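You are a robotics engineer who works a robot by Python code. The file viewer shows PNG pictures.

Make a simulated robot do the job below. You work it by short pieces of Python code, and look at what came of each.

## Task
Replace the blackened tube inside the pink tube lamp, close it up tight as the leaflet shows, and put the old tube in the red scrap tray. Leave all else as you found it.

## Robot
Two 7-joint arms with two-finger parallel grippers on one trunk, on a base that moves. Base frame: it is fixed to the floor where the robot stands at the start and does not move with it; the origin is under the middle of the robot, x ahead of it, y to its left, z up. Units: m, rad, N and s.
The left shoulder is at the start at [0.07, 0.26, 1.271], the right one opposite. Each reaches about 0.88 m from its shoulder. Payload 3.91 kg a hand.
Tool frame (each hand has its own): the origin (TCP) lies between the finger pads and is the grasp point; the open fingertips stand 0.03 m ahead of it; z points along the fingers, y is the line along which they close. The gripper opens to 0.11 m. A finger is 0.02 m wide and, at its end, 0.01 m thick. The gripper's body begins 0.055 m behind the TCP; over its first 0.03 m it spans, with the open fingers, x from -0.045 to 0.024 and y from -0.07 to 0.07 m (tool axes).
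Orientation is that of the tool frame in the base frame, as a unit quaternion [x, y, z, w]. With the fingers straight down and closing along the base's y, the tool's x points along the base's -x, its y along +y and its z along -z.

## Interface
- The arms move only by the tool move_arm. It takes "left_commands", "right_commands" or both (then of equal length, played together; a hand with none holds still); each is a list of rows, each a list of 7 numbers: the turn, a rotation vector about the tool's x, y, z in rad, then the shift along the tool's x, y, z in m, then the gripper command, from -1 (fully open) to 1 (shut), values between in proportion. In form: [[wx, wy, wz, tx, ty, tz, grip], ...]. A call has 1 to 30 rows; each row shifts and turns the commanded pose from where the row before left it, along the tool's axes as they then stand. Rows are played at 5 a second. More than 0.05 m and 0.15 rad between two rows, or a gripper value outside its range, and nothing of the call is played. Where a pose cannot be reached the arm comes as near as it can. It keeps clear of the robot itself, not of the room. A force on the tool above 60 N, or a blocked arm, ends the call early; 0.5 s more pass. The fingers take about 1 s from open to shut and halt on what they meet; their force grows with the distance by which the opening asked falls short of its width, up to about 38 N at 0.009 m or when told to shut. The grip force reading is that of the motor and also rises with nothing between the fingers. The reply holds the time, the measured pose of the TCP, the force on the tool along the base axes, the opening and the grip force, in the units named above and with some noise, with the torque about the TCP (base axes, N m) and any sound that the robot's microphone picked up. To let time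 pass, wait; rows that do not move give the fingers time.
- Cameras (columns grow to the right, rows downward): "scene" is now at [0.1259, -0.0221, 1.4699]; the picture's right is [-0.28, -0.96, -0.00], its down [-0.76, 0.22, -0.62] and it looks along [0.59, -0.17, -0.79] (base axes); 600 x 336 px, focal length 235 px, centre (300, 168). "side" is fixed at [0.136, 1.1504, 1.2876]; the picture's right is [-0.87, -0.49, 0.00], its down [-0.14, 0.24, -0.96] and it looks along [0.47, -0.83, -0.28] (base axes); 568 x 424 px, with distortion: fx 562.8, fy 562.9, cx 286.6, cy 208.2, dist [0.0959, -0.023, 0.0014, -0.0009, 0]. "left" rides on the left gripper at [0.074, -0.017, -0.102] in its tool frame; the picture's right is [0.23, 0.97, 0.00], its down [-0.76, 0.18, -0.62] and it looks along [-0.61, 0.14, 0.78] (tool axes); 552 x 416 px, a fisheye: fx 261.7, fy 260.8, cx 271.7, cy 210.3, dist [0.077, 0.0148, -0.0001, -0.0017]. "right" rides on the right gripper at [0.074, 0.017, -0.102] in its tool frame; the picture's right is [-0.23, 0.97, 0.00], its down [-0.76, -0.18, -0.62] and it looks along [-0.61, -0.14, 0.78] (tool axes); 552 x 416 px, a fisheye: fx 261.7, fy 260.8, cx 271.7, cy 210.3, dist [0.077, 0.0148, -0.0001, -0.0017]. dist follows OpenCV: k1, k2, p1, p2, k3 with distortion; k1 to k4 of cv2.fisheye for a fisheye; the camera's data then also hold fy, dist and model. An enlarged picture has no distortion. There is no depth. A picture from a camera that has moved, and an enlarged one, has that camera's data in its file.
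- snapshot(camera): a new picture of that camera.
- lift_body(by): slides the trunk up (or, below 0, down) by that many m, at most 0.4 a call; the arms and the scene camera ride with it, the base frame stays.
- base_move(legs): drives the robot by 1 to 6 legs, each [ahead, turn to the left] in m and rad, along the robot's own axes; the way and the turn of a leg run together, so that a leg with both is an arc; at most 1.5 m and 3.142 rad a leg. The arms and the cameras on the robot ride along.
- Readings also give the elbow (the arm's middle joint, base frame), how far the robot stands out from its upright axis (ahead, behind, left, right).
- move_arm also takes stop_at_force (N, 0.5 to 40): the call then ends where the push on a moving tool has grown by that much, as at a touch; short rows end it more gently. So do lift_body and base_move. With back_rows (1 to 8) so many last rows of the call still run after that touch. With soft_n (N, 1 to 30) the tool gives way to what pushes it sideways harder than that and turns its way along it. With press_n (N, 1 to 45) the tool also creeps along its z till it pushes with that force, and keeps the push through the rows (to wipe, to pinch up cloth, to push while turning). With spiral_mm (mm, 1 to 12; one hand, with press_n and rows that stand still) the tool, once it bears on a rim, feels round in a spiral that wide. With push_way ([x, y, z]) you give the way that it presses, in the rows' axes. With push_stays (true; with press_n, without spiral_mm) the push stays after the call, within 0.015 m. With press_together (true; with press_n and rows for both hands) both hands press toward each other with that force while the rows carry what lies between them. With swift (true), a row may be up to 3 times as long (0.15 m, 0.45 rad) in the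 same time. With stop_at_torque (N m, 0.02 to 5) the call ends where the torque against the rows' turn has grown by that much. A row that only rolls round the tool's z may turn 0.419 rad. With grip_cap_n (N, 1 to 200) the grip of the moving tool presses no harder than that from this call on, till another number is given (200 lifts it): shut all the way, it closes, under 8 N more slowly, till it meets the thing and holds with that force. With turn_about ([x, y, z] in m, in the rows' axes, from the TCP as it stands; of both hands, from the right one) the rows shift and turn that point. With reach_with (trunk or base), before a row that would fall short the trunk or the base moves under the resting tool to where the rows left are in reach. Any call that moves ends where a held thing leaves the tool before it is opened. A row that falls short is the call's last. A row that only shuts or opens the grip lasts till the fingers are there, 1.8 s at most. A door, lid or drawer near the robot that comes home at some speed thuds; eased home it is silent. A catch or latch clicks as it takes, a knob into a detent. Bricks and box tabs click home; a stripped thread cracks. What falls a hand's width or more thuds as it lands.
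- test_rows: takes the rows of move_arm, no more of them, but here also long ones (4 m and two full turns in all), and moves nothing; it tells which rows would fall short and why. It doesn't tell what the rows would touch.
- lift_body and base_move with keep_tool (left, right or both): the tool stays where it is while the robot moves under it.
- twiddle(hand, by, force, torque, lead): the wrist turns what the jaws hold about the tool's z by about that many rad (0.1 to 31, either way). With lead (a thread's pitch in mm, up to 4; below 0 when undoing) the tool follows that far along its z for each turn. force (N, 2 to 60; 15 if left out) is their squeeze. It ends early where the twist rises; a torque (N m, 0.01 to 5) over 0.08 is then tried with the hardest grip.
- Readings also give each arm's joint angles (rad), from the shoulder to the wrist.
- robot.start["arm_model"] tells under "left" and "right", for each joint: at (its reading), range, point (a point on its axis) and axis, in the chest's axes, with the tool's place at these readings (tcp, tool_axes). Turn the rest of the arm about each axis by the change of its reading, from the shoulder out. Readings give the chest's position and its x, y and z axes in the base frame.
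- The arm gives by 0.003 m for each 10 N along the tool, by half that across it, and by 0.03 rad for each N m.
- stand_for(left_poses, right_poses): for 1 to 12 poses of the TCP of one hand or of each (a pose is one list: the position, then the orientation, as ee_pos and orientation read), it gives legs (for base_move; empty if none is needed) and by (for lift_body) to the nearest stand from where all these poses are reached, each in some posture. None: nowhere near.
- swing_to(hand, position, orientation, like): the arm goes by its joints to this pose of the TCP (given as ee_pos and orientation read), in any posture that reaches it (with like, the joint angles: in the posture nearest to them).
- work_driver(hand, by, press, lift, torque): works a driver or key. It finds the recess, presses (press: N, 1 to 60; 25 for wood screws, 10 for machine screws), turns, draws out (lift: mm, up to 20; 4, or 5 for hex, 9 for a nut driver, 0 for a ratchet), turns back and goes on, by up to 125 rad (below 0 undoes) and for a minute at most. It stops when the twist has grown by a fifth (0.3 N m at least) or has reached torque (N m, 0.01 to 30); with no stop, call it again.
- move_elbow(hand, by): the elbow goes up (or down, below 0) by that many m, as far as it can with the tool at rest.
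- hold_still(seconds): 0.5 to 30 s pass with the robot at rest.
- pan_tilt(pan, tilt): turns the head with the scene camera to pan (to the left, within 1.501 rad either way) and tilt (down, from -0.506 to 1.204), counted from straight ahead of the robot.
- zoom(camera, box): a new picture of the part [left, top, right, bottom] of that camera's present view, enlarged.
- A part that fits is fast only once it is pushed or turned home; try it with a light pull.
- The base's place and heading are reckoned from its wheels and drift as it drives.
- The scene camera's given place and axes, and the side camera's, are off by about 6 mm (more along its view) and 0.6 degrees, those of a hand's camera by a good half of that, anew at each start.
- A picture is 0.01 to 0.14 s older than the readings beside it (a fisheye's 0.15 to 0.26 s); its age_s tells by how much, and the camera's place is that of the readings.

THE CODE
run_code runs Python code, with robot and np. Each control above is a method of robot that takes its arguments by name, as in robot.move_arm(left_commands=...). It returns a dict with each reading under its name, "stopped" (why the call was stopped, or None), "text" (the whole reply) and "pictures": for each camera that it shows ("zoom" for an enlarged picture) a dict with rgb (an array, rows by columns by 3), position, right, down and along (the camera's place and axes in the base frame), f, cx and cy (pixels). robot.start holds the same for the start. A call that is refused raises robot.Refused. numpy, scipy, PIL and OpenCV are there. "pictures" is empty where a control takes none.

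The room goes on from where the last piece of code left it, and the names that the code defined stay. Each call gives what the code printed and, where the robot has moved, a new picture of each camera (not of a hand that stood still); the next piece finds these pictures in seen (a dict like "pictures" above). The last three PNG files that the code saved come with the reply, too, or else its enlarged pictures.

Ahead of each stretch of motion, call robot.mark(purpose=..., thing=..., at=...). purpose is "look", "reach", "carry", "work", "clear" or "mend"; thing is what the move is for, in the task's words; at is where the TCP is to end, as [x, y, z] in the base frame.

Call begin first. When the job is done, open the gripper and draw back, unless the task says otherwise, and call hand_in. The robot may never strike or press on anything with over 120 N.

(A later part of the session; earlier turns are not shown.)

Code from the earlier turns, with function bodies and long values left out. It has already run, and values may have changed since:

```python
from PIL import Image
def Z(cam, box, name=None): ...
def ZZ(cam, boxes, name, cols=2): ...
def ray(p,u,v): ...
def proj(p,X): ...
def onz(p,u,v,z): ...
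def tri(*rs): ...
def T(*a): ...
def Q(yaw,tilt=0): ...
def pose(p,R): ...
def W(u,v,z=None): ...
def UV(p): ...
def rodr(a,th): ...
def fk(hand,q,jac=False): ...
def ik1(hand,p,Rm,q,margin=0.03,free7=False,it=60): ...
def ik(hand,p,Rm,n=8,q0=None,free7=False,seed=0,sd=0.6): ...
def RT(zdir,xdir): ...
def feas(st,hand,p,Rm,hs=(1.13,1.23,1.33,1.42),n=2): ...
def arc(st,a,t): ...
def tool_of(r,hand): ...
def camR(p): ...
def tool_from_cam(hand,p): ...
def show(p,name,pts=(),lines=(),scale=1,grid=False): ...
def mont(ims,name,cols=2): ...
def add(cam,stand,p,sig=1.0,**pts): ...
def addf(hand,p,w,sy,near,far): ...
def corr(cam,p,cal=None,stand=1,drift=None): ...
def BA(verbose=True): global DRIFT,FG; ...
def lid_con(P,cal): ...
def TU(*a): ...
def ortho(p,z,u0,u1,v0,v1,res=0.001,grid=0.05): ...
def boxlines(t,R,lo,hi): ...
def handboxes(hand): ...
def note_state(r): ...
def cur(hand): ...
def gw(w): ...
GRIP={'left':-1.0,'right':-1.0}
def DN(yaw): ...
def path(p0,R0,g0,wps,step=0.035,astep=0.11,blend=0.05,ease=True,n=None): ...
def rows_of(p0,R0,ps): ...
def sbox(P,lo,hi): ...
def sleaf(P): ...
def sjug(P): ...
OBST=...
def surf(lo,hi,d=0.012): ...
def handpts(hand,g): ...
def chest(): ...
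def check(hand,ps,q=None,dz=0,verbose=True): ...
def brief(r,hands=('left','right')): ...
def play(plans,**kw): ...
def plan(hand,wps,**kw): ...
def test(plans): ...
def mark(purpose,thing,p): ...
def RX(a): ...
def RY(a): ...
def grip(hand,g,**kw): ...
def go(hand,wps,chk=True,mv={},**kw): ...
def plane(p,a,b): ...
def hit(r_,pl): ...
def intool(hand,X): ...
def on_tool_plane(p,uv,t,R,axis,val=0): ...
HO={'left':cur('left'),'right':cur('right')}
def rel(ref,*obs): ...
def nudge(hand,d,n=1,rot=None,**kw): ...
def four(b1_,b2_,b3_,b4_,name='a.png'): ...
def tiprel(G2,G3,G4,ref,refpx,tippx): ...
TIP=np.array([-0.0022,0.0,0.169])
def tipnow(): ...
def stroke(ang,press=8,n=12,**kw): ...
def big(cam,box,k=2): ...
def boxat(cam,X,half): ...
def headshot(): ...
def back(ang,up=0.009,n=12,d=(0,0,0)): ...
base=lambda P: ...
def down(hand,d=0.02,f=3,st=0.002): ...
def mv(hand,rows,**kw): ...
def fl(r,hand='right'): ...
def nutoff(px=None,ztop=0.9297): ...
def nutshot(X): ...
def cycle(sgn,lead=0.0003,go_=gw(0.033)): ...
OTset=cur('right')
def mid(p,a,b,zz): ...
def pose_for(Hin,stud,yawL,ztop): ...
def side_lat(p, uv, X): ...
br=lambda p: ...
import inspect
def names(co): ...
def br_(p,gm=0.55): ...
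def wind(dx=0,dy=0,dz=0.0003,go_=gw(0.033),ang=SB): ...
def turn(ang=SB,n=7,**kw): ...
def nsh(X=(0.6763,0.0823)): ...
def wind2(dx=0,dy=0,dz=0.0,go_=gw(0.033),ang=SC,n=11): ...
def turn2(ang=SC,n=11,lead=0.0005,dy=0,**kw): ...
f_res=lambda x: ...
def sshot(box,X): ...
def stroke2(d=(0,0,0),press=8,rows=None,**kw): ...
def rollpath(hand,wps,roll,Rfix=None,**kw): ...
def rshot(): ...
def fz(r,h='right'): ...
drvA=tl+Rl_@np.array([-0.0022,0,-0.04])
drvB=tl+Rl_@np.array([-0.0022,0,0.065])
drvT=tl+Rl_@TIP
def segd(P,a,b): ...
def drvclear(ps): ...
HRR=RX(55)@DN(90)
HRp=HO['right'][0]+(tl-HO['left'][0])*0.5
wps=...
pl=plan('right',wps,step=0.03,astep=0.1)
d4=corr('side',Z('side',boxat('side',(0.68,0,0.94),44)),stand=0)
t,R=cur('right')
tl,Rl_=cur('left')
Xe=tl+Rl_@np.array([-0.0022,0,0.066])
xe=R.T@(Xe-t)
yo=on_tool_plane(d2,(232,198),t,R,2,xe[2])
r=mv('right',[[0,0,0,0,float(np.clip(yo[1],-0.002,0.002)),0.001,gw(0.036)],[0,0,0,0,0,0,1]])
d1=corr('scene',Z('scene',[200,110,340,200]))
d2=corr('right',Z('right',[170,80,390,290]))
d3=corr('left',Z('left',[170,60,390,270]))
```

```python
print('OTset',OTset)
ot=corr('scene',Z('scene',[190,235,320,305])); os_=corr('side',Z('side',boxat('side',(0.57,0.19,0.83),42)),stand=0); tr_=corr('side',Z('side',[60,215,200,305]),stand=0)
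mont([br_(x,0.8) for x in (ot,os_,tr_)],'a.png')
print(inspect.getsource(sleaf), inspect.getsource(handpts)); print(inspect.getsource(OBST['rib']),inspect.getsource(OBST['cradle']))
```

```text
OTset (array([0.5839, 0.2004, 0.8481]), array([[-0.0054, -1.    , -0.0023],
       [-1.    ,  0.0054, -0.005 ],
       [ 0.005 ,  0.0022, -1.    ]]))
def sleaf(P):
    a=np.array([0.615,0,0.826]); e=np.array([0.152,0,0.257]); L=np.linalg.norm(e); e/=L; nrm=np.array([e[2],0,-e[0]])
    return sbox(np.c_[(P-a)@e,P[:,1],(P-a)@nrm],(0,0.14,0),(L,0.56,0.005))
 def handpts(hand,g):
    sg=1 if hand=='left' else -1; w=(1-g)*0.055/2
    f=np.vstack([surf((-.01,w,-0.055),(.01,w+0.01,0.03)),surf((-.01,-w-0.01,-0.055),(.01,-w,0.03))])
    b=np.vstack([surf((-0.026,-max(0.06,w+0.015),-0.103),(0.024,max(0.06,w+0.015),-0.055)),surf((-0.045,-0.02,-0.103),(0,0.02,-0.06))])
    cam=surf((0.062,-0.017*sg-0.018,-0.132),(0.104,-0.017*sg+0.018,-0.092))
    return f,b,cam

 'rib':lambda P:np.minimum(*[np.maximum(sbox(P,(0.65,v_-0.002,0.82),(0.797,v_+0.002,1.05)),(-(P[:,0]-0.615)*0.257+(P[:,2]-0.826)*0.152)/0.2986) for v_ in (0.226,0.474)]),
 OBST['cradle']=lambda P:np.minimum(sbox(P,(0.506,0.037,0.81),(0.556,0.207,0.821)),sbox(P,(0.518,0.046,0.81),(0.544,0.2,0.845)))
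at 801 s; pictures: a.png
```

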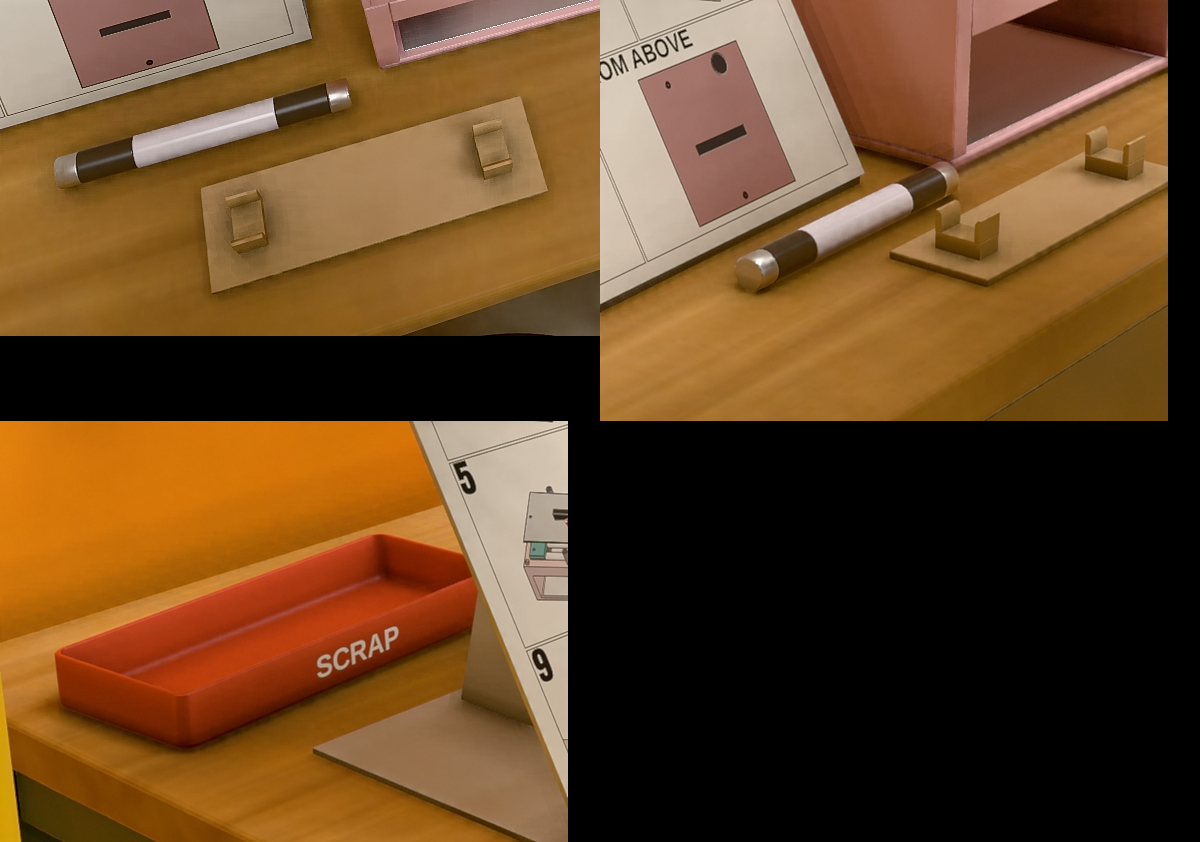

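```python
TA,e1=TU((ot,55,172),(os_,151,275)); TB,e2=TU((ot,350,95),(os_,355,177)); print(TA,e1,TB,e2,UV(onz(ot,55,172,0.825)),UV(onz(ot,350,95,0.825)))
bA=UV(onz(tr_,187,326,0.817)); bB=UV(onz(tr_,59,284,0.817)); print('tray bottom corners',bA,bB)
def zat(p,uv,X):
    o,d=ray(p,*uv); Xw=W(*X); k=((Xw-o)[:2]@d[:2])/(d[:2]@d[:2]); return (o+k*d)[2]
zr=zat(tr_,(183,274),bA); print('rim z',zr, 'rim',UV(onz(tr_,183,274,zr)),UV(onz(tr_,56,231,zr)),UV(onz(tr_,380,114,zr)),UV(onz(tr_,473,157,zr)))
tl,Rl_=cur('left'); t,R=cur('right')
OTc=(TA+TB)/2
OBST['tray']=lambda P:sbox(P,(0.85,0.38,0.81),(0.965,0.61,0.845))
Rt=DN(-90); PT=np.array([0.5835,0.203,0.8500])
GRIP['left']=gw(0.042)
wl=[(tl-0.10*Rl_[:,2],None,None,0.03),((0.575,0.215,1.10),RX(-15)@DN(-115),gw(0.03),0.06),((0.572,0.205,0.95),Rt,gw(0.027),0.04),(PT+[0,0,0.022],Rt)]
plL=plan('left',wl,step=0.035,astep=0.12); qL=check('left',plL[2]); print(np.array([p_ for p_,_,_ in plL[2]]).round(3))
GRIP['left']=1
check('left',[(PT,Rt,gw(0.027))],q=qL)
for yw in (-90,90):
  for tilt in (0,10,20):
    for dz in (0,0.08):
        Rq=RY(-tilt)@DN(yw+5); 
        ps=path(PT,Rt,gw(0.016),[((0.57,0.24,1.0),None,None,0.05),((0.68,0.42,1.17),Rq,None,0.08),((0.89,0.49,1.16),Rq,None,0.06),((0.906,0.495,0.855),Rq)],step=0.035)
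        if yw==-90: print(yw,tilt,dz,Rq[:,2].round(2),end=' '); check('left',ps,q=qL,dz=dz)
```

```text
[0.5824 0.2749 0.8248] [0.0007, 0.0007] [0.5784 0.1232 0.8251] [0.0007, 0.0007] [0.583  0.2752 0.825 ] [0.5791 0.1235 0.825 ]
tray bottom corners [0.8581 0.5964 0.817 ] [0.9512 0.608  0.817 ]
rim z 0.8439623259301687 rim [0.8579 0.596  0.844 ] [0.9537 0.605  0.844 ] [0.9705 0.3916 0.844 ] [0.8749 0.4037 0.844 ]
left 22 rows; ik fails [6, 7, 8, 9, 10, 11, 12, 13, 14] q end [ 2.02 -0.25 -2.56  2.28 -0.43 -0.22  2.15] elbow [0.663 0.267 1.35 ] near {('leaf', 'finger'): (0.015, 21), ('cradle', 'finger'): (0.016, 21), ('table', 'finger'): (0.024, 21), ('leaf', 'body'): (0.027, 21), ('rib', 'body'): (0.027, 21)}
[[0.631 0.123 1.155]
 [0.63  0.146 1.168]
 [0.63  0.176 1.184]
 [0.625 0.196 1.186]
 [0.62  0.201 1.18 ]
 [0.616 0.204 1.173]
 [0.611 0.205 1.164]
 [0.606 0.206 1.156]
 [0.602 0.208 1.147]
 [0.597 0.209 1.138]
 [0.592 0.21  1.129]
 [0.588 0.211 1.118]
 [0.584 0.212 1.105]
 [0.58  0.212 1.09 ]
 [0.576 0.212 1.072]
 [0.574 0.211 1.047]
 [0.573 0.209 1.013]
 [0.573 0.207 0.979]
 [0.574 0.205 0.944]
 [0.578 0.204 0.91 ]
 [0.582 0.203 0.884]
 [0.584 0.203 0.872]]
left 1 rows; ik fails [] q end [ 1.93 -0.24 -2.56  2.25 -0.48 -0.25  2.13] elbow [0.674 0.272 1.323] near {('table', 'finger'): (0.002, 0), ('leaf', 'finger'): (0.009, 0), ('leaf', 'body'): (0.016, 0), ('rib', 'body'): (0.016, 0), ('cradle', 'finger'): (0.004, 0)}
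-90 0 0 [ 0.  0. -1.] left 29 rows; ik fails [] q end [ 1.68  0.4  -2.48  0.98 -0.83  0.53  0.83] elbow [0.681 0.505 1.231] near {('table', 'finger'): (0.007, 28), ('leaf', 'finger'): (0.015, 0), ('leaf', 'body'): (0.022, 0), ('rib', 'body'): (0.022, 0), ('cradle', 'finger'): (0.013, 0), ('tray', 'finger'): (-0.015, 28)}
-90 0 0.08 [ 0.  0. -1.] left 29 rows; ik fails [] q end [ 1.5   0.32 -2.56  0.8  -0.68  0.57  0.88] elbow [0.685 0.481 1.245] near {('table', 'finger'): (0.007, 28), ('leaf', 'finger'): (0.015, 0), ('leaf', 'body'): (0.022, 0), ('rib', 'body'): (0.022, 0), ('cradle', 'finger'): (0.013, 0), ('tray', 'finger'): (-0.015, 28)}
-90 10 0 [ 0.17  0.   -0.98] left 29 rows; ik fails [5, 6] q end [ 1.76  0.48 -2.55  1.24 -0.63  0.28  0.98] elbow [0.666 0.537 1.256] near {('table', 'finger'): (0.004, 28), ('leaf', 'finger'): (0.015, 0), ('leaf', 'body'): (0.022, 0), ('rib', 'body'): (0.022, 0), ('cradle', 'finger'): (0.013, 0), ('tray', 'finger'): (-0.017, 28), ('leaf', 'fore'): (0.019, 28), ('rib', 'w2'): (0.018, 28), ('leaf', 'w2'): (0.029, 28), ('rib', 'fore'): (0.026, 28)}
-90 10 0.08 [ 0.17  0.   -0.98] left 29 rows; ik fails [] q end [ 1.57  0.43 -2.56  1.07 -0.52  0.27  0.98] elbow [0.675 0.519 1.271] near {('table', 'finger'): (0.004, 28), ('leaf', 'finger'): (0.015, 0), ('leaf', 'body'): (0.022, 0), ('rib', 'body'): (0.022, 0), ('cradle', 'finger'): (0.013, 0), ('tray', 'finger'): (-0.017, 28), ('leaf', 'fore'): (0.021, 28), ('rib', 'w2'): (0.018, 28), ('leaf', 'w2'): (0.029, 28), ('rib', 'fore'): (0.027, 28)}
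-90 20 0 [ 0.34  0.   -0.94] left 29 rows; ik fails [5, 6, 7, 8, 9] q end [ 1.78  0.56 -2.56  1.41 -0.51  0.03  1.02] elbow [0.653 0.562 1.262] near {('table', 'finger'): (0.002, 28), ('leaf', 'finger'): (0.015, 0), ('leaf', 'body'): (0.022, 0), ('rib', 'body'): (0.013, 24), ('cradle', 'finger'): (0.013, 0), ('rib', 'wrist'): (0.002, 27), ('leaf', 'wrist'): (0.023, 26), ('leaf', 'w2'): (-0.002, 28), ('rib', 'w2'): (-0.011, 28), ('leaf', 'fore'): (-0.004, 28), ('tray', 'finger'): (-0.016, 28), ('rib', 'fore'): (0.009, 28)}
-90 20 0.08 [ 0.34  0.   -0.94] left 29 rows; ik fails [7, 8, 9, 10] q end [ 1.59  0.51 -2.55  1.25 -0.4   0.01  0.99] elbow [0.664 0.546 1.278] near {('table', 'finger'): (0.002, 28), ('leaf', 'finger'): (0.015, 0), ('leaf', 'body'): (0.022, 0), ('rib', 'body'): (0.013, 24), ('cradle', 'finger'): (0.013, 0), ('rib', 'wrist'): (0.002, 27), ('leaf', 'wrist'): (0.023, 26), ('leaf', 'w2'): (-0.001, 28), ('rib', 'w2'): (-0.01, 28), ('leaf', 'fore'): (-0.002, 28), ('tray', 'finger'): (-0.016, 28), ('rib', 'fore'): (0.009, 28)}
at 801 s; pictures: none, as the robot has not moved
```

```python
Rt=DN(-91.5); PT=np.array([0.5808,0.201,0.8500])
tl,Rl_=cur('left'); t,R=cur('right')
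# the driver in the right hand
dA=R.T@(tl+Rl_@np.array([-0.0022,0,-0.04])-t); dB=R.T@(tl+Rl_@np.array([-0.0022,0,0.066])-t); dT=R.T@(tl+Rl_@TIP-t); print(dA,dB,dT)
Rpk=RX(30)@DN(90); PD=np.array([0.8633,0.201,0.8521]); print('laid',PD+Rpk@dA,PD+Rpk@dB,PD+Rpk@dT)
GRIP['left']=gw(0.042)
for Bp,Cp in [((0.655,0.17,1.13),(0.625,0.175,1.01)),((0.66,0.15,1.12),(0.625,0.16,1.0)),((0.67,0.17,1.15),(0.63,0.16,1.02))]:
    wl=[(tl-0.092*Rl_[:,2]+[0.004,0,0],None,None,0.02),(Bp,RX(-22)@DN(-140),gw(0.032),0.05),(Cp,DN(-98),gw(0.027),0.05),((0.583,0.198,0.915),Rt,gw(0.027),0.02),(PT+[0,0,0.02],Rt)]
    plL=plan('left',wl,step=0.035,astep=0.12); qL=check('left',plL[2]); test({'left':plL})
GRIP['left']=1
wr=[((0.70,0.01,1.15),RX(48)@DN(90),None,0.04),((0.80,0.0,1.12),RX(36)@DN(90),None,0.05),((0.865,0.09,1.0),Rpk,None,0.05),(PD+[0,-0.004,0.045],Rpk,None,0.02),(PD+[0,0,0.014],Rpk)]
plR=plan('right',wr,step=0.033,astep=0.1); check('right',plR[2])
DP=np.vstack([np.linspace(dA,dB,8),np.linspace(dB,dT,8)]); rad=np.r_[[0.016]*8,[0.003]*8]
OBST['knob']=lambda P:np.minimum(sbox(P,(0.753,-0.072,0.94),(0.783,-0.042,0.962)),sbox(P,(0.67,-0.05,0.94),(0.685,0.05,0.97)))
for on,of in OBST.items():
    dm=[(of(DP@R_.T+p_)-rad).min() for p_,R_,g_ in plR[2]]
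    if min(dm)<0.035: print(on,np.round(dm,3))
```

```text
[-0.0721  0.0032  0.0593] [0.0226 0.0023 0.0117] [ 0.1146  0.0015 -0.0345]
laid [0.8601 0.2931 0.8368] [0.861  0.1873 0.8307] [0.8618 0.0845 0.8247]
left 23 rows; ik fails [] q end [ 1.76  0.   -2.18  2.28 -0.97 -0.23  2.12] elbow [0.7   0.353 1.27 ] near {('leaf', 'finger'): (0.016, 22), ('cradle', 'finger'): (0.013, 22), ('table', 'finger'): (0.022, 22), ('leaf', 'body'): (0.028, 22), ('rib', 'body'): (0.028, 22)}
every row is in reach
left 23 rows; ik fails [] q end [ 1.76  0.   -2.18  2.28 -0.97 -0.23  2.12] elbow [0.7   0.353 1.27 ] near {('leaf', 'finger'): (0.016, 22), ('cradle', 'finger'): (0.013, 22), ('table', 'finger'): (0.022, 22), ('leaf', 'body'): (0.028, 22), ('rib', 'body'): (0.028, 22)}
every row is in reach
left 24 rows; ik fails [] q end [ 1.75  0.01 -2.17  2.28 -0.99 -0.23  2.12] elbow [0.7   0.354 1.267] near {('leaf', 'finger'): (0.016, 23), ('cradle', 'finger'): (0.013, 23), ('table', 'finger'): (0.022, 23), ('leaf', 'body'): (0.028, 23), ('rib', 'body'): (0.028, 23)}
every row is in reach
right 18 rows; ik fails [] q end [ 1.49 -0.06 -1.95  0.98 -0.72  0.36  1.2 ] elbow [ 0.699 -0.094  1.175] near {('lamp', 'body'): (0.027, 14), ('table', 'finger'): (0.017, 17), ('rib', 'body'): (0.029, 17)}
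table [0.251 0.256 0.262 0.265 0.263 0.258 0.246 0.227 0.204 0.181 0.158 0.134
 0.112 0.09  0.067 0.044 0.022 0.011]
leaf [0.133 0.12  0.102 0.08  0.058 0.042 0.033 0.034 0.049 0.073 0.095 0.113
 0.127 0.138 0.149 0.16  0.172 0.177]
at 801 s; pictures: scene, side
```

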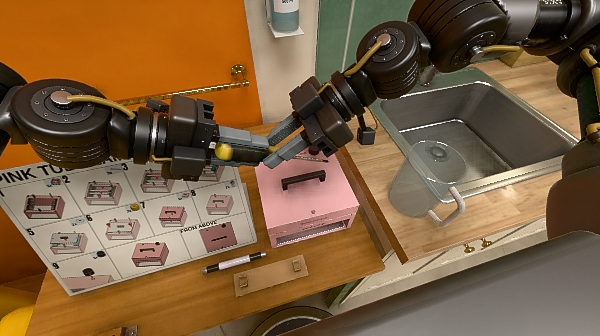

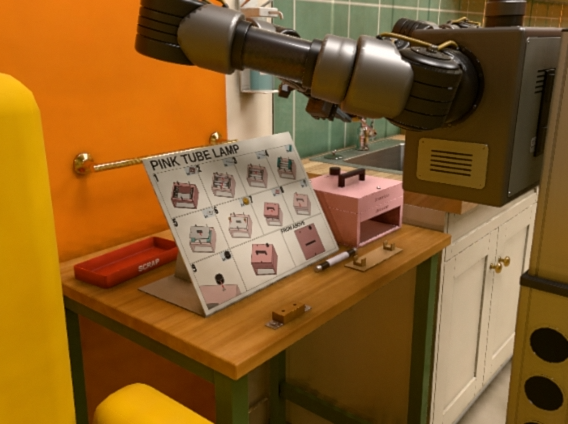

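```python
tl,Rl_=cur('left'); t,R=cur('right'); ax=Rl_[:,2]
GRIP['left']=gw(0.044)
wl=[(tl-0.075*ax+[0.002,0,0],None,None,0.02),((0.645,0.185,1.135),RX(-25)@DN(-142),gw(0.032),0.05),((0.622,0.18,1.01),DN(-98),gw(0.027),0.05),((0.583,0.198,0.915),Rt,gw(0.027),0.02),(PT+[0,0,0.02],Rt)]
plL=plan('left',wl,n=26); qL=check('left',plL[2]); GRIP['left']=1
wr=[(t+0.035*ax,None,None,0.02),((0.71,-0.005,1.14),RX(47)@DN(90),None,0.04),((0.805,-0.005,1.115),RX(36)@DN(90),None,0.05),((0.865,0.09,1.0),Rpk,None,0.05),(PD+[0,-0.004,0.045],Rpk,None,0.02),(PD+[0,0,0.014],Rpk)]
plR=plan('right',wr,n=26); check('right',plR[2]); test({'left':plL,'right':plR})
out=[]
for (pl_,Rl2,gl),(pr_,Rr2,gr_) in zip(plL[2],plR[2]):
    A=np.vstack(handpts('left',gl))@Rl2.T+pl_; B=np.vstack(handpts('right',gr_))@Rr2.T+pr_; D=DP@Rr2.T+pr_
    out.append((round(float(np.linalg.norm(A[:,None]-B[None],axis=2).min()),3),round(float((np.linalg.norm(A[:,None]-D[None],axis=2)-rad).min()),3)))
print(out)
for on,of in OBST.items():
    dm=[(of(DP@R_.T+p_)-rad).min() for p_,R_,g_ in plR[2]]
    if min(dm)<0.035: print(on,np.round(dm,3))
print(np.abs(np.array(rows_of(*plL))).max(0),np.abs(np.array(rows_of(*plR))).max(0))
```

```text
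left 26 rows; ik fails [] q end [ 1.76 -0.   -2.19  2.28 -0.96 -0.23  2.12] elbow [0.699 0.351 1.272] near {('leaf', 'finger'): (0.016, 25), ('cradle', 'finger'): (0.013, 25), ('table', 'finger'): (0.022, 25), ('leaf', 'body'): (0.028, 25), ('rib', 'body'): (0.028, 25)}
right 26 rows; ik fails [] q end [ 1.49 -0.06 -1.94  0.98 -0.73  0.35  1.2 ] elbow [ 0.699 -0.094  1.175] near {('lamp', 'body'): (0.027, 21), ('table', 'finger'): (0.017, 25), ('rib', 'body'): (0.029, 25)}
every row is in reach
[(0.026, 0.006), (0.061, 0.006), (0.103, 0.021), (0.114, 0.032), (0.121, 0.045), (0.131, 0.059), (0.142, 0.076), (0.154, 0.093), (0.166, 0.11), (0.177, 0.125), (0.18, 0.137), (0.177, 0.145), (0.172, 0.152), (0.169, 0.16), (0.164, 0.169), (0.159, 0.178), (0.154, 0.187), (0.148, 0.193), (0.143, 0.199), (0.138, 0.204), (0.138, 0.207), (0.144, 0.21), (0.154, 0.215), (0.161, 0.218), (0.162, 0.217), (0.163, 0.217)]
table [0.245 0.237 0.237 0.244 0.251 0.255 0.257 0.257 0.254 0.248 0.239 0.226
 0.211 0.195 0.179 0.163 0.147 0.131 0.115 0.1   0.084 0.069 0.053 0.035
 0.018 0.011]
[0.0661 0.0429 0.086  0.0044 0.012  0.0295 0.5091] [0.0016 0.0436 0.0006 0.0148 0.022  0.0222 1.    ]
at 801 s; pictures: scene, side
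```

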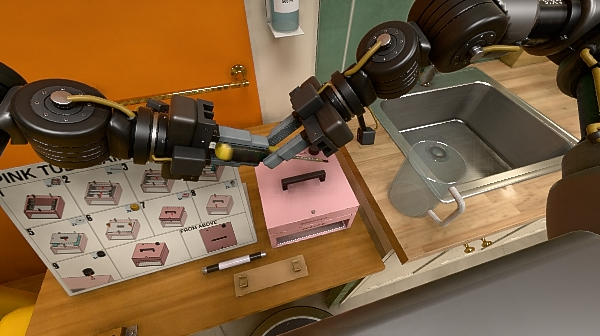

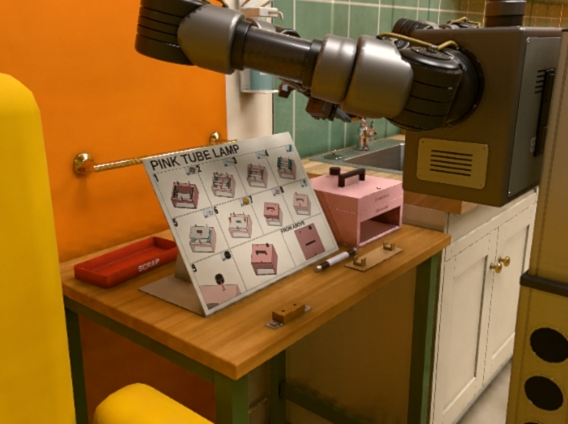

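```python
mark('clear','screwdriver',tl-0.075*ax)
r=mv('left',[[0,0,0,0,0,0,gw(0.044)]]); brief(r)
d2b=corr('right',Z('right',[170,80,390,290])); d1b=corr('scene',Z('scene',[200,110,340,200]))
mont([br_(x,0.8) for x in (d2,d2b,d1,d1b)],'a.png')
```

```text
t 802.0 stopped None chest z 1.2177
  left [0.6326 0.1102 1.1503] F [-0.4  0.3 -0.1] T [0.01 0.01 0.  ] w 0.0436 gf 0.0 q [1.861, 0.641, -1.714, 2.377, -0.374, -0.065, 0.237]
  right [0.6314 0.0582 1.1443] F [ 0.  -0.8  1.2] T [-0.02 -0.03 -0.01] w 0.0277 gf 38.4 q [1.803, 0.806, -1.534, 2.407, -0.618, 0.129, 1.799]
  > left_mean force: [0.96, -0.32, -0.68]
  > right_mean force: [-1.11, 0.69, 0.09]
  > left joints allow a turn about the tool's z of: [3.142, -2.793]
  > stops so far: 1
at 802 s; pictures: scene, left, side, a.png
```

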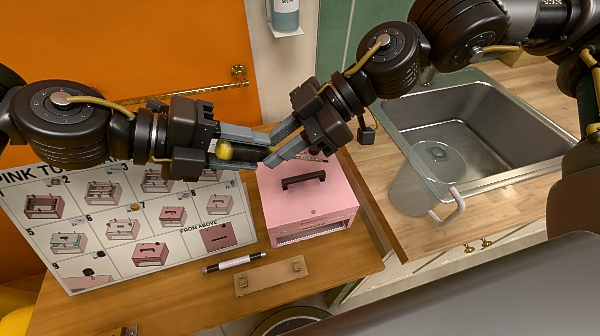

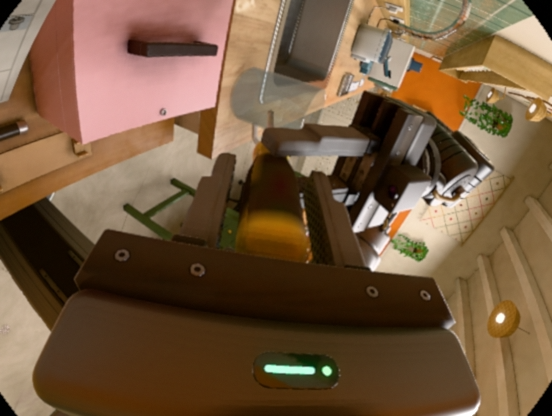

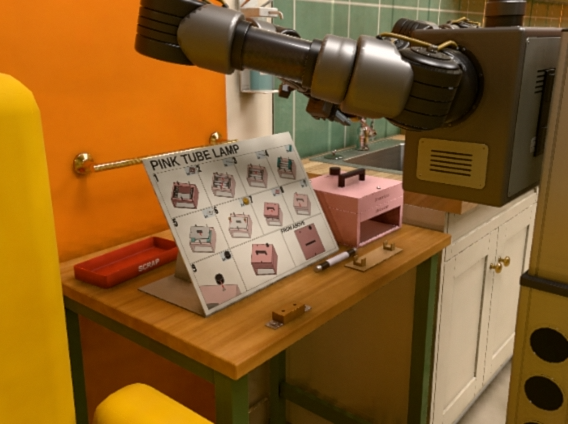

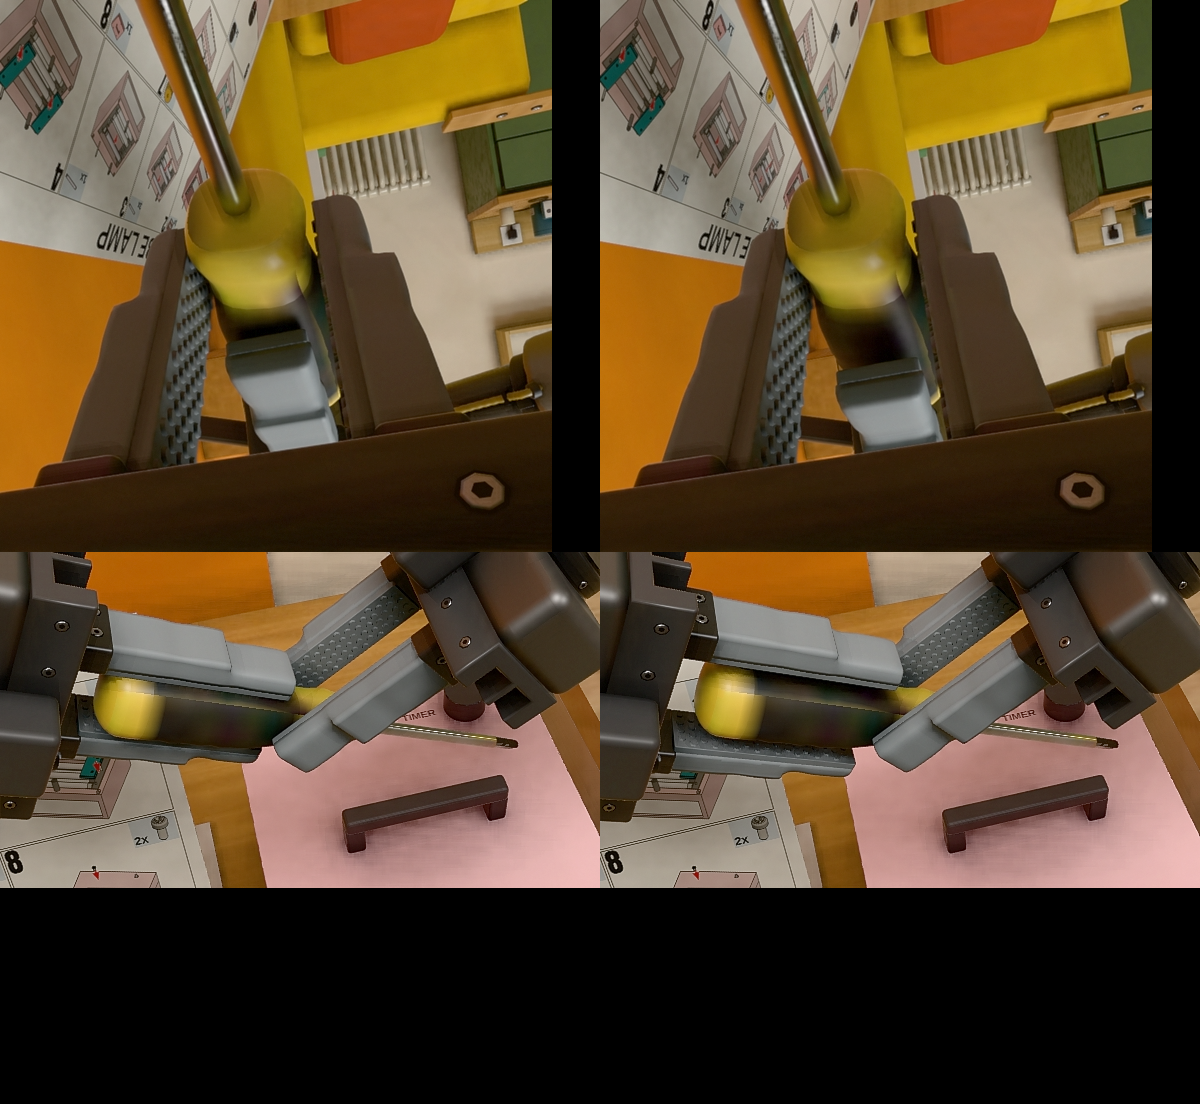

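```python
plL=plan('left',wl,n=26); plR=plan('right',wr,n=26)
mark('carry','screwdriver',PD)
r=play({'left':plL,'right':plR}); print(cur('right'),cur('left'))
d2=corr('right',robot.snapshot(camera='right')['pictures']['right']); l1=corr('left',Z('left',[170,40,390,260])); ot=corr('scene',Z('scene',[190,215,320,305]))
mont([br_(x,0.8) for x in (l1,ot)],'a.png')
```

```text
t 807.7 stopped None chest z 1.2213
  left [0.5834 0.2    0.8713] F [0.2 0.3 0.2] T [-0.01  0.01 -0.01] w 0.0278 gf 0.0 q [1.754, 0.0, -2.189, 2.265, -0.965, -0.227, 2.1]
  right [0.8625 0.1997 0.8705] F [-0.8  0.7  0.9] T [-0.01  0.01 -0.01] w 0.0277 gf 37.9 q [1.482, -0.049, -1.936, 0.984, -0.733, 0.353, 1.189]
  > left joints allow a turn about the tool's z of: [5.061, -0.873]
  > right joints allow a turn about the tool's z of: [2.967, -4.712]
  > stops so far: 1
(array([0.8628, 0.1997, 0.8682]), array([[-0.0015, -1.    , -0.0039],
       [-0.8643, -0.0006,  0.503 ],
       [-0.503 ,  0.0041, -0.8643]])) (array([0.5815, 0.2007, 0.8711]), array([[ 0.0339,  0.9994, -0.0012],
       [ 0.9994, -0.0339, -0.0003],
       [-0.0004, -0.0012, -1.    ]]))
at 808 s; pictures: scene, right, left, side, a.png
```

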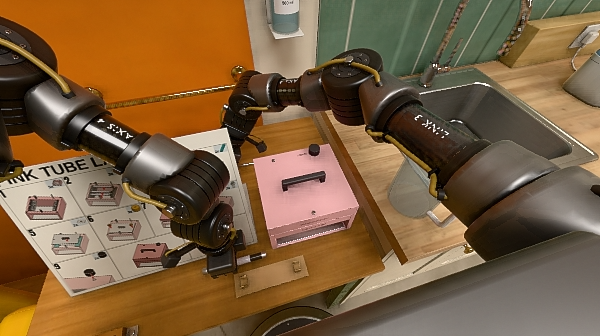

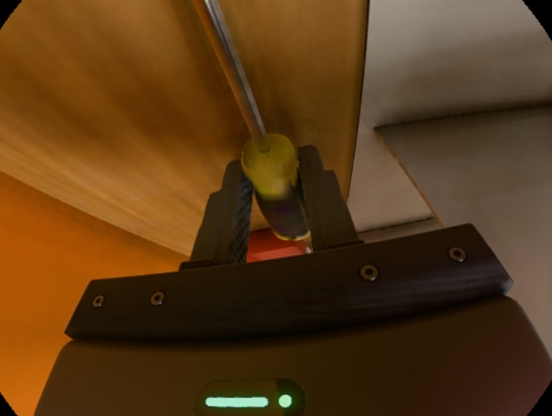

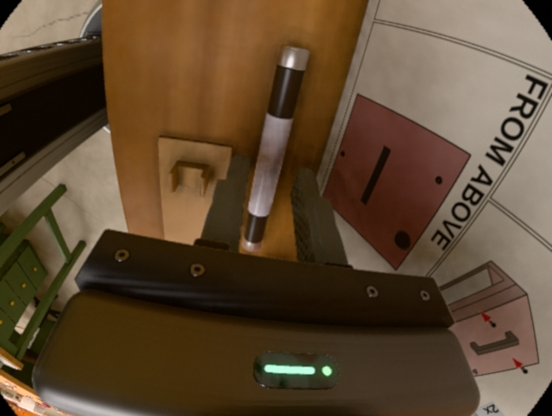

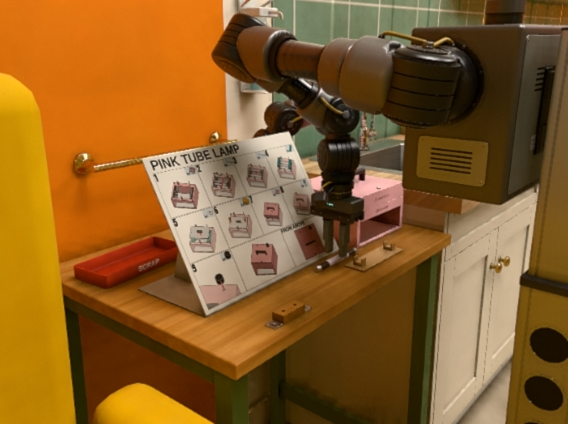

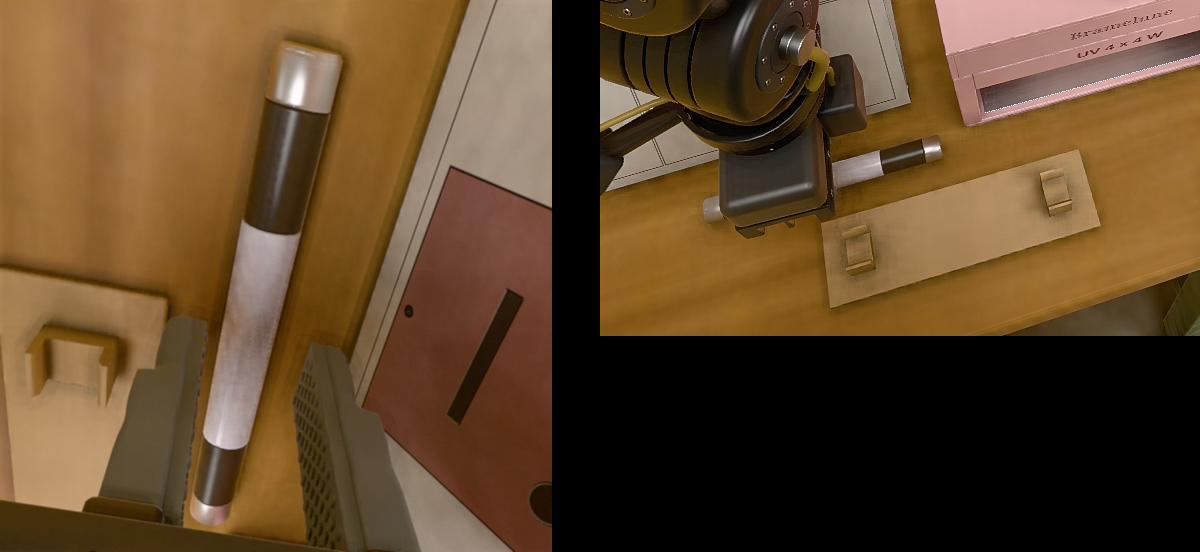

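```python
t,R=cur('right')
r=mv('right',[[0,0,0,*(R.T@np.array([0,0,-0.003])),1]]*3+[[0,0,0,*(R.T@np.array([0,0,-0.002])),1]]*6,stop_at_force=3); fl(r); print(cur('right')[0],UV(np.array(r['right_ee_pos'])))
dr1=robot.snapshot(camera='right')['pictures']['right']
tl,Rl_=cur('left')
tb=np.array([on_tool_plane(l1,uv,tl,Rl_,2,tl[2]-0.825) for uv in [(297,101),(271,225),(226,440),(213,501)]]); print(tb)
```

```text
z 0.8524 F [-0.8  0.7  0.1] T [ 0.    0.05 -0.01] w 0.0277 gf 38.1 stopped in row 9 (right hand): the force on the tool changed by as much as was asked; the commanded pose now lies on the row's line, as far along as the tool got 
[0.8628 0.2022 0.8524] [0.8621 0.2004 0.8544]
[[ 0.0615 -0.0033  0.0459]
 [ 0.0327 -0.0023  0.0459]
 [-0.0415  0.0003  0.0459]
 [-0.0717  0.0013  0.0459]]
at 810 s; pictures: scene, right, side
```

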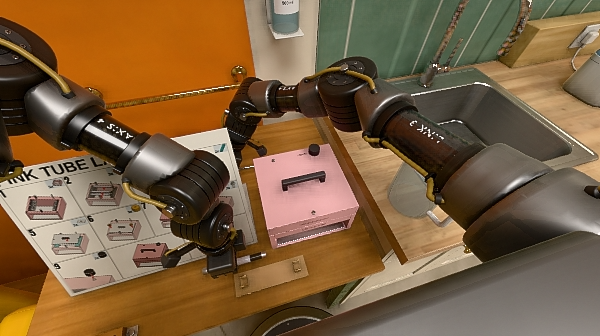

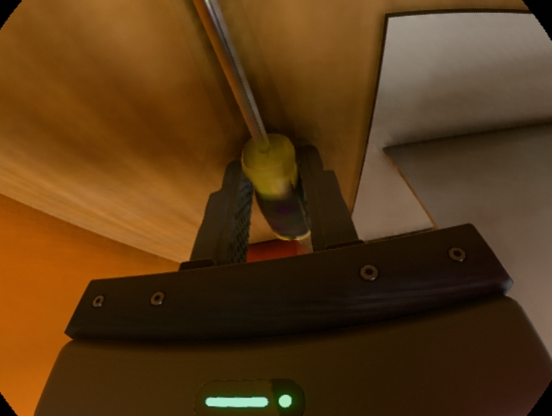

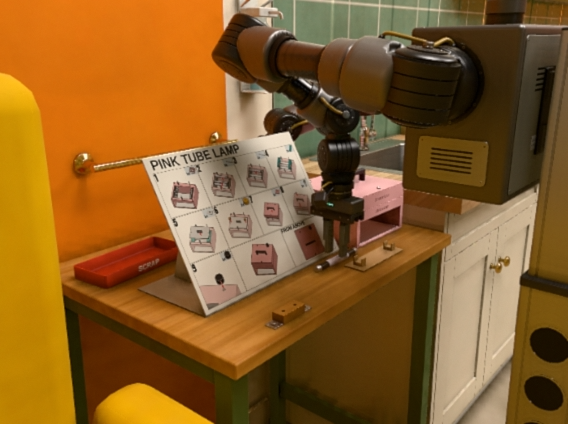

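```python
mark('clear','screwdriver',(0.72,-0.17,1.12))
r=mv('right',[[0,0,0,0,0,0,gw(0.048)]]); fl(r)
dr2=robot.snapshot(camera='right')['pictures']['right']
t,R=cur('right'); tl,Rl_=cur('left')
wr=[(t+[0,-0.01,0.06],None,None,0.03),((0.865,0.09,1.01),None,None,0.05),((0.83,-0.04,1.09),None,None,0.05),((0.72,-0.17,1.12),Rpk)]
plR=plan('right',wr,step=0.035); check('right',plR[2])
PTl=tl+Rl_@np.array([-0.003,-0.001,0]); PTl[2]=0.8525
plL=plan('left',[(PTl,Rl_@rodr([0,0,1],-0.017))],n=6); check('left',plL[2]); test({'left':plL,'right':plR})
mark('reach','old tube',PTl)
r=play({'left':plL,'right':plR}); print(cur('left'))
l1=corr('left',Z('left',[170,20,390,260])); sd=corr('side',Z('side',boxat('side',(0.58,0.2,0.83),20)),stand=0)
mont([Image.fromarray(dr2['rgb']),br_(l1,0.8),br_(sd,0.8)],'a.png')
```

```text
z 0.8522 F [-0.2 -0.2  0.7] T [-0.03 -0.01  0.04] w 0.0484 gf 0.1 None 
right 18 rows; ik fails [] q end [ 2.07  1.03 -1.81  1.99 -1.15  0.59  1.14] elbow [ 0.522 -0.451  1.322] near {('table', 'finger'): (0.014, 0), ('rib', 'body'): (0.03, 0), ('lamp', 'body'): (0.027, 0)}
left 6 rows; ik fails [] q end [ 1.7  -0.01 -2.21  2.23 -0.96 -0.26  2.1 ] elbow [0.701 0.348 1.253] near {('table', 'finger'): (0.004, 5), ('leaf', 'finger'): (0.011, 4), ('leaf', 'body'): (0.019, 5), ('rib', 'body'): (0.019, 5), ('cradle', 'finger'): (0.002, 5)}
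every row is in reach
t 814.7 stopped None chest z 1.2228
  left [0.5824 0.1969 0.8525] F [ 0.1 -0.1 -0.4] T [-0.02 -0.03  0.04] w 0.0278 gf 0.1 q [1.702, -0.009, -2.211, 2.229, -0.963, -0.264, 2.093]
  right [ 0.7144 -0.1694  1.1171] F [0.3 0.3 0.6] T [0.02 0.01 0.02] w 0.0484 gf 0.1 q [2.051, 1.038, -1.775, 2.014, -1.166, 0.571, 1.157]
  > left joints allow a turn about the tool's z of: [5.061, -0.873]
  > right joints allow a turn about the tool's z of: [1.745, -4.189]
  > stops so far: 1
(array([0.5802, 0.1987, 0.8531]), array([[ 0.0178,  0.9998, -0.0017],
       [ 0.9998, -0.0178, -0.0006],
       [-0.0006, -0.0017, -1.    ]]))
at 815 s; pictures: scene, right, left, side, a.png
```

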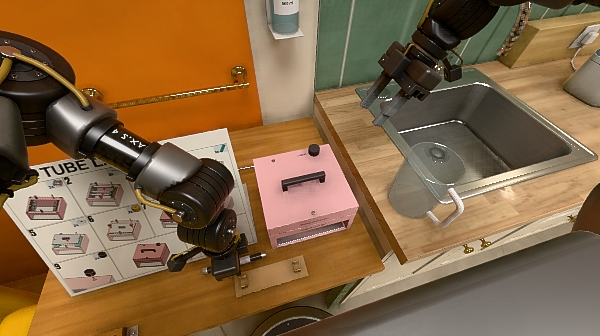

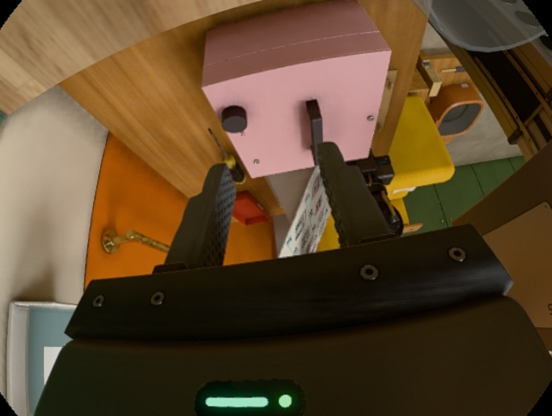

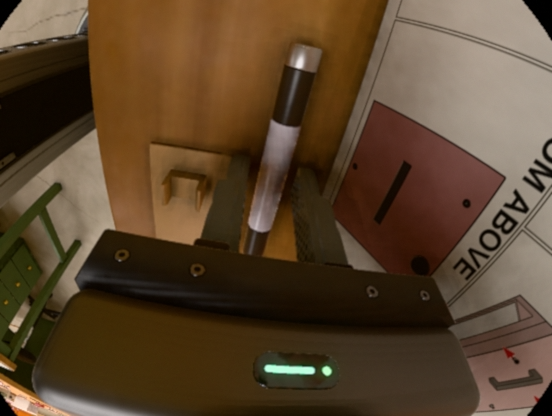

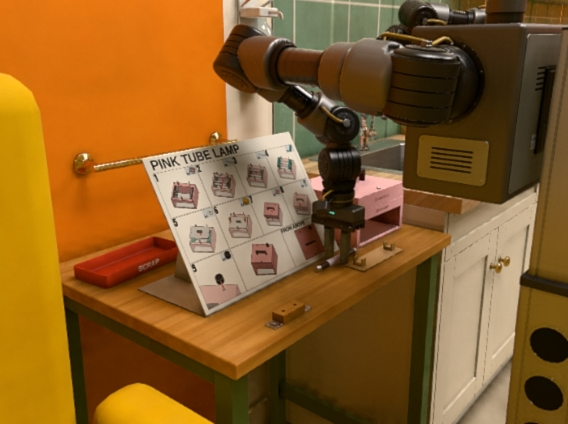

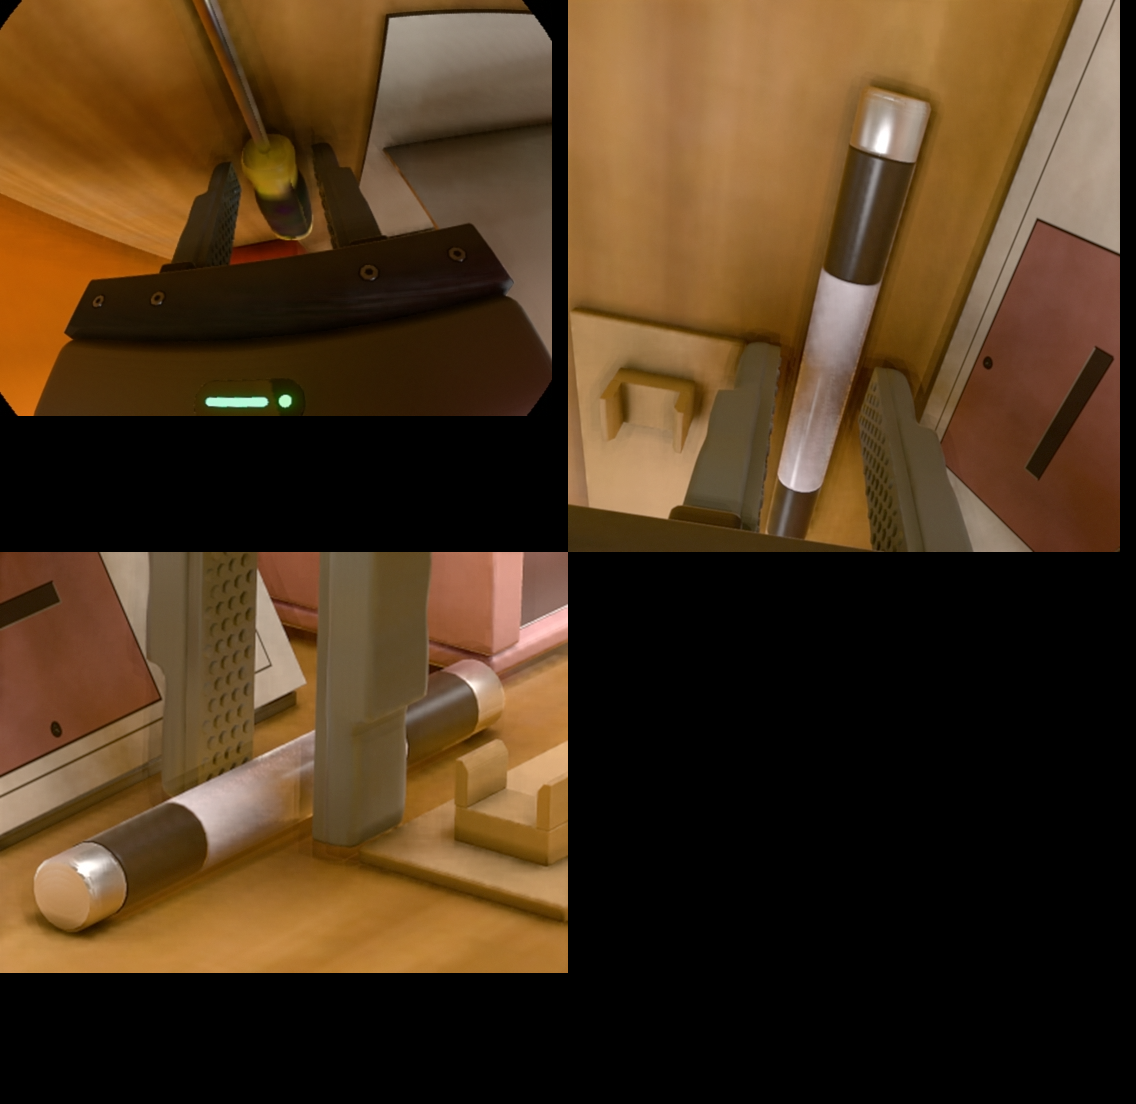

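```python
r=mv('left',[[0,0,0,0,0,0.002,gw(0.022)],[0,0,0,0,0,0,1]],grip_cap_n=12); fl(r,'left')
tl,Rl_=cur('left'); print(tl)
l1=corr('left',Z('left',[170,20,390,260])); sd=corr('side',Z('side',boxat('side',(0.58,0.2,0.83),20)),stand=0)
mont([br_(l1,0.8),br_(sd,0.8)],'a.png')
trc=np.array([0.914,0.497]); Rq=DN(-90+4.5)
TBP=np.array([[x_,0,tl[2]-0.825] for x_ in np.linspace(-0.078,0.078,9)])
wl=[((0.580,0.198,0.92),None,None,0.03),((0.60,0.19,1.01),None,None,0.05),((0.68,0.24,1.16),None,None,0.06),((0.80,0.38,1.18),Rq,None,0.06),((0.905,0.49,1.13),Rq,None,0.06),((trc[0],trc[1],0.915),Rq)]
plL=plan('left',wl,step=0.033); qq=check('left',plL[2]); test({'left':plL})
for on,of in OBST.items():
    dm=[(of(TBP@R_.T+p_)-0.009).min() for p_,R_,g_ in plL[2]]
    if min(dm[2:])<0.04: print(on,np.round(dm,3))
check('left',[(np.r_[trc,0.853],Rq,gw(0.03))],q=qq); print(Rq)
```

```text
z 0.8516 F [ 0.  -0.7  1. ] T [-0.01 -0.01  0.  ] w 0.015 gf 10.6 None 
[0.5804 0.1973 0.8516]
left 29 rows; ik fails [] q end [ 1.78  0.39 -2.5   1.   -0.9   0.59  0.81] elbow [0.679 0.506 1.273] near {('table', 'finger'): (0.015, 0), ('leaf', 'finger'): (0.025, 0), ('leaf', 'body'): (0.024, 0), ('rib', 'body'): (0.024, 0), ('cradle', 'finger'): (0.018, 0)}
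every row is in reach
lamp [0.009 0.009 0.008 0.004 0.005 0.033 0.063 0.091 0.12  0.148 0.174 0.195
 0.211 0.227 0.243 0.26  0.275 0.291 0.306 0.322 0.337 0.344 0.341 0.334
 0.33  0.329 0.33  0.331 0.332]
tray [0.279 0.279 0.282 0.285 0.289 0.293 0.296 0.299 0.305 0.313 0.318 0.319
 0.315 0.31  0.306 0.302 0.296 0.288 0.278 0.268 0.253 0.228 0.198 0.166
 0.134 0.102 0.07  0.046 0.034]
left 1 rows; ik fails [] q end [ 1.65  0.37 -2.5   0.91 -0.82  0.57  0.81] elbow [0.685 0.497 1.225] near {('table', 'finger'): (0.005, 0), ('tray', 'finger'): (-0.013, 0)}
[[-0.0785  0.9969  0.    ]
 [ 0.9969  0.0785  0.    ]
 [ 0.      0.     -1.    ]]
at 816 s; pictures: scene, left, side, a.png
```

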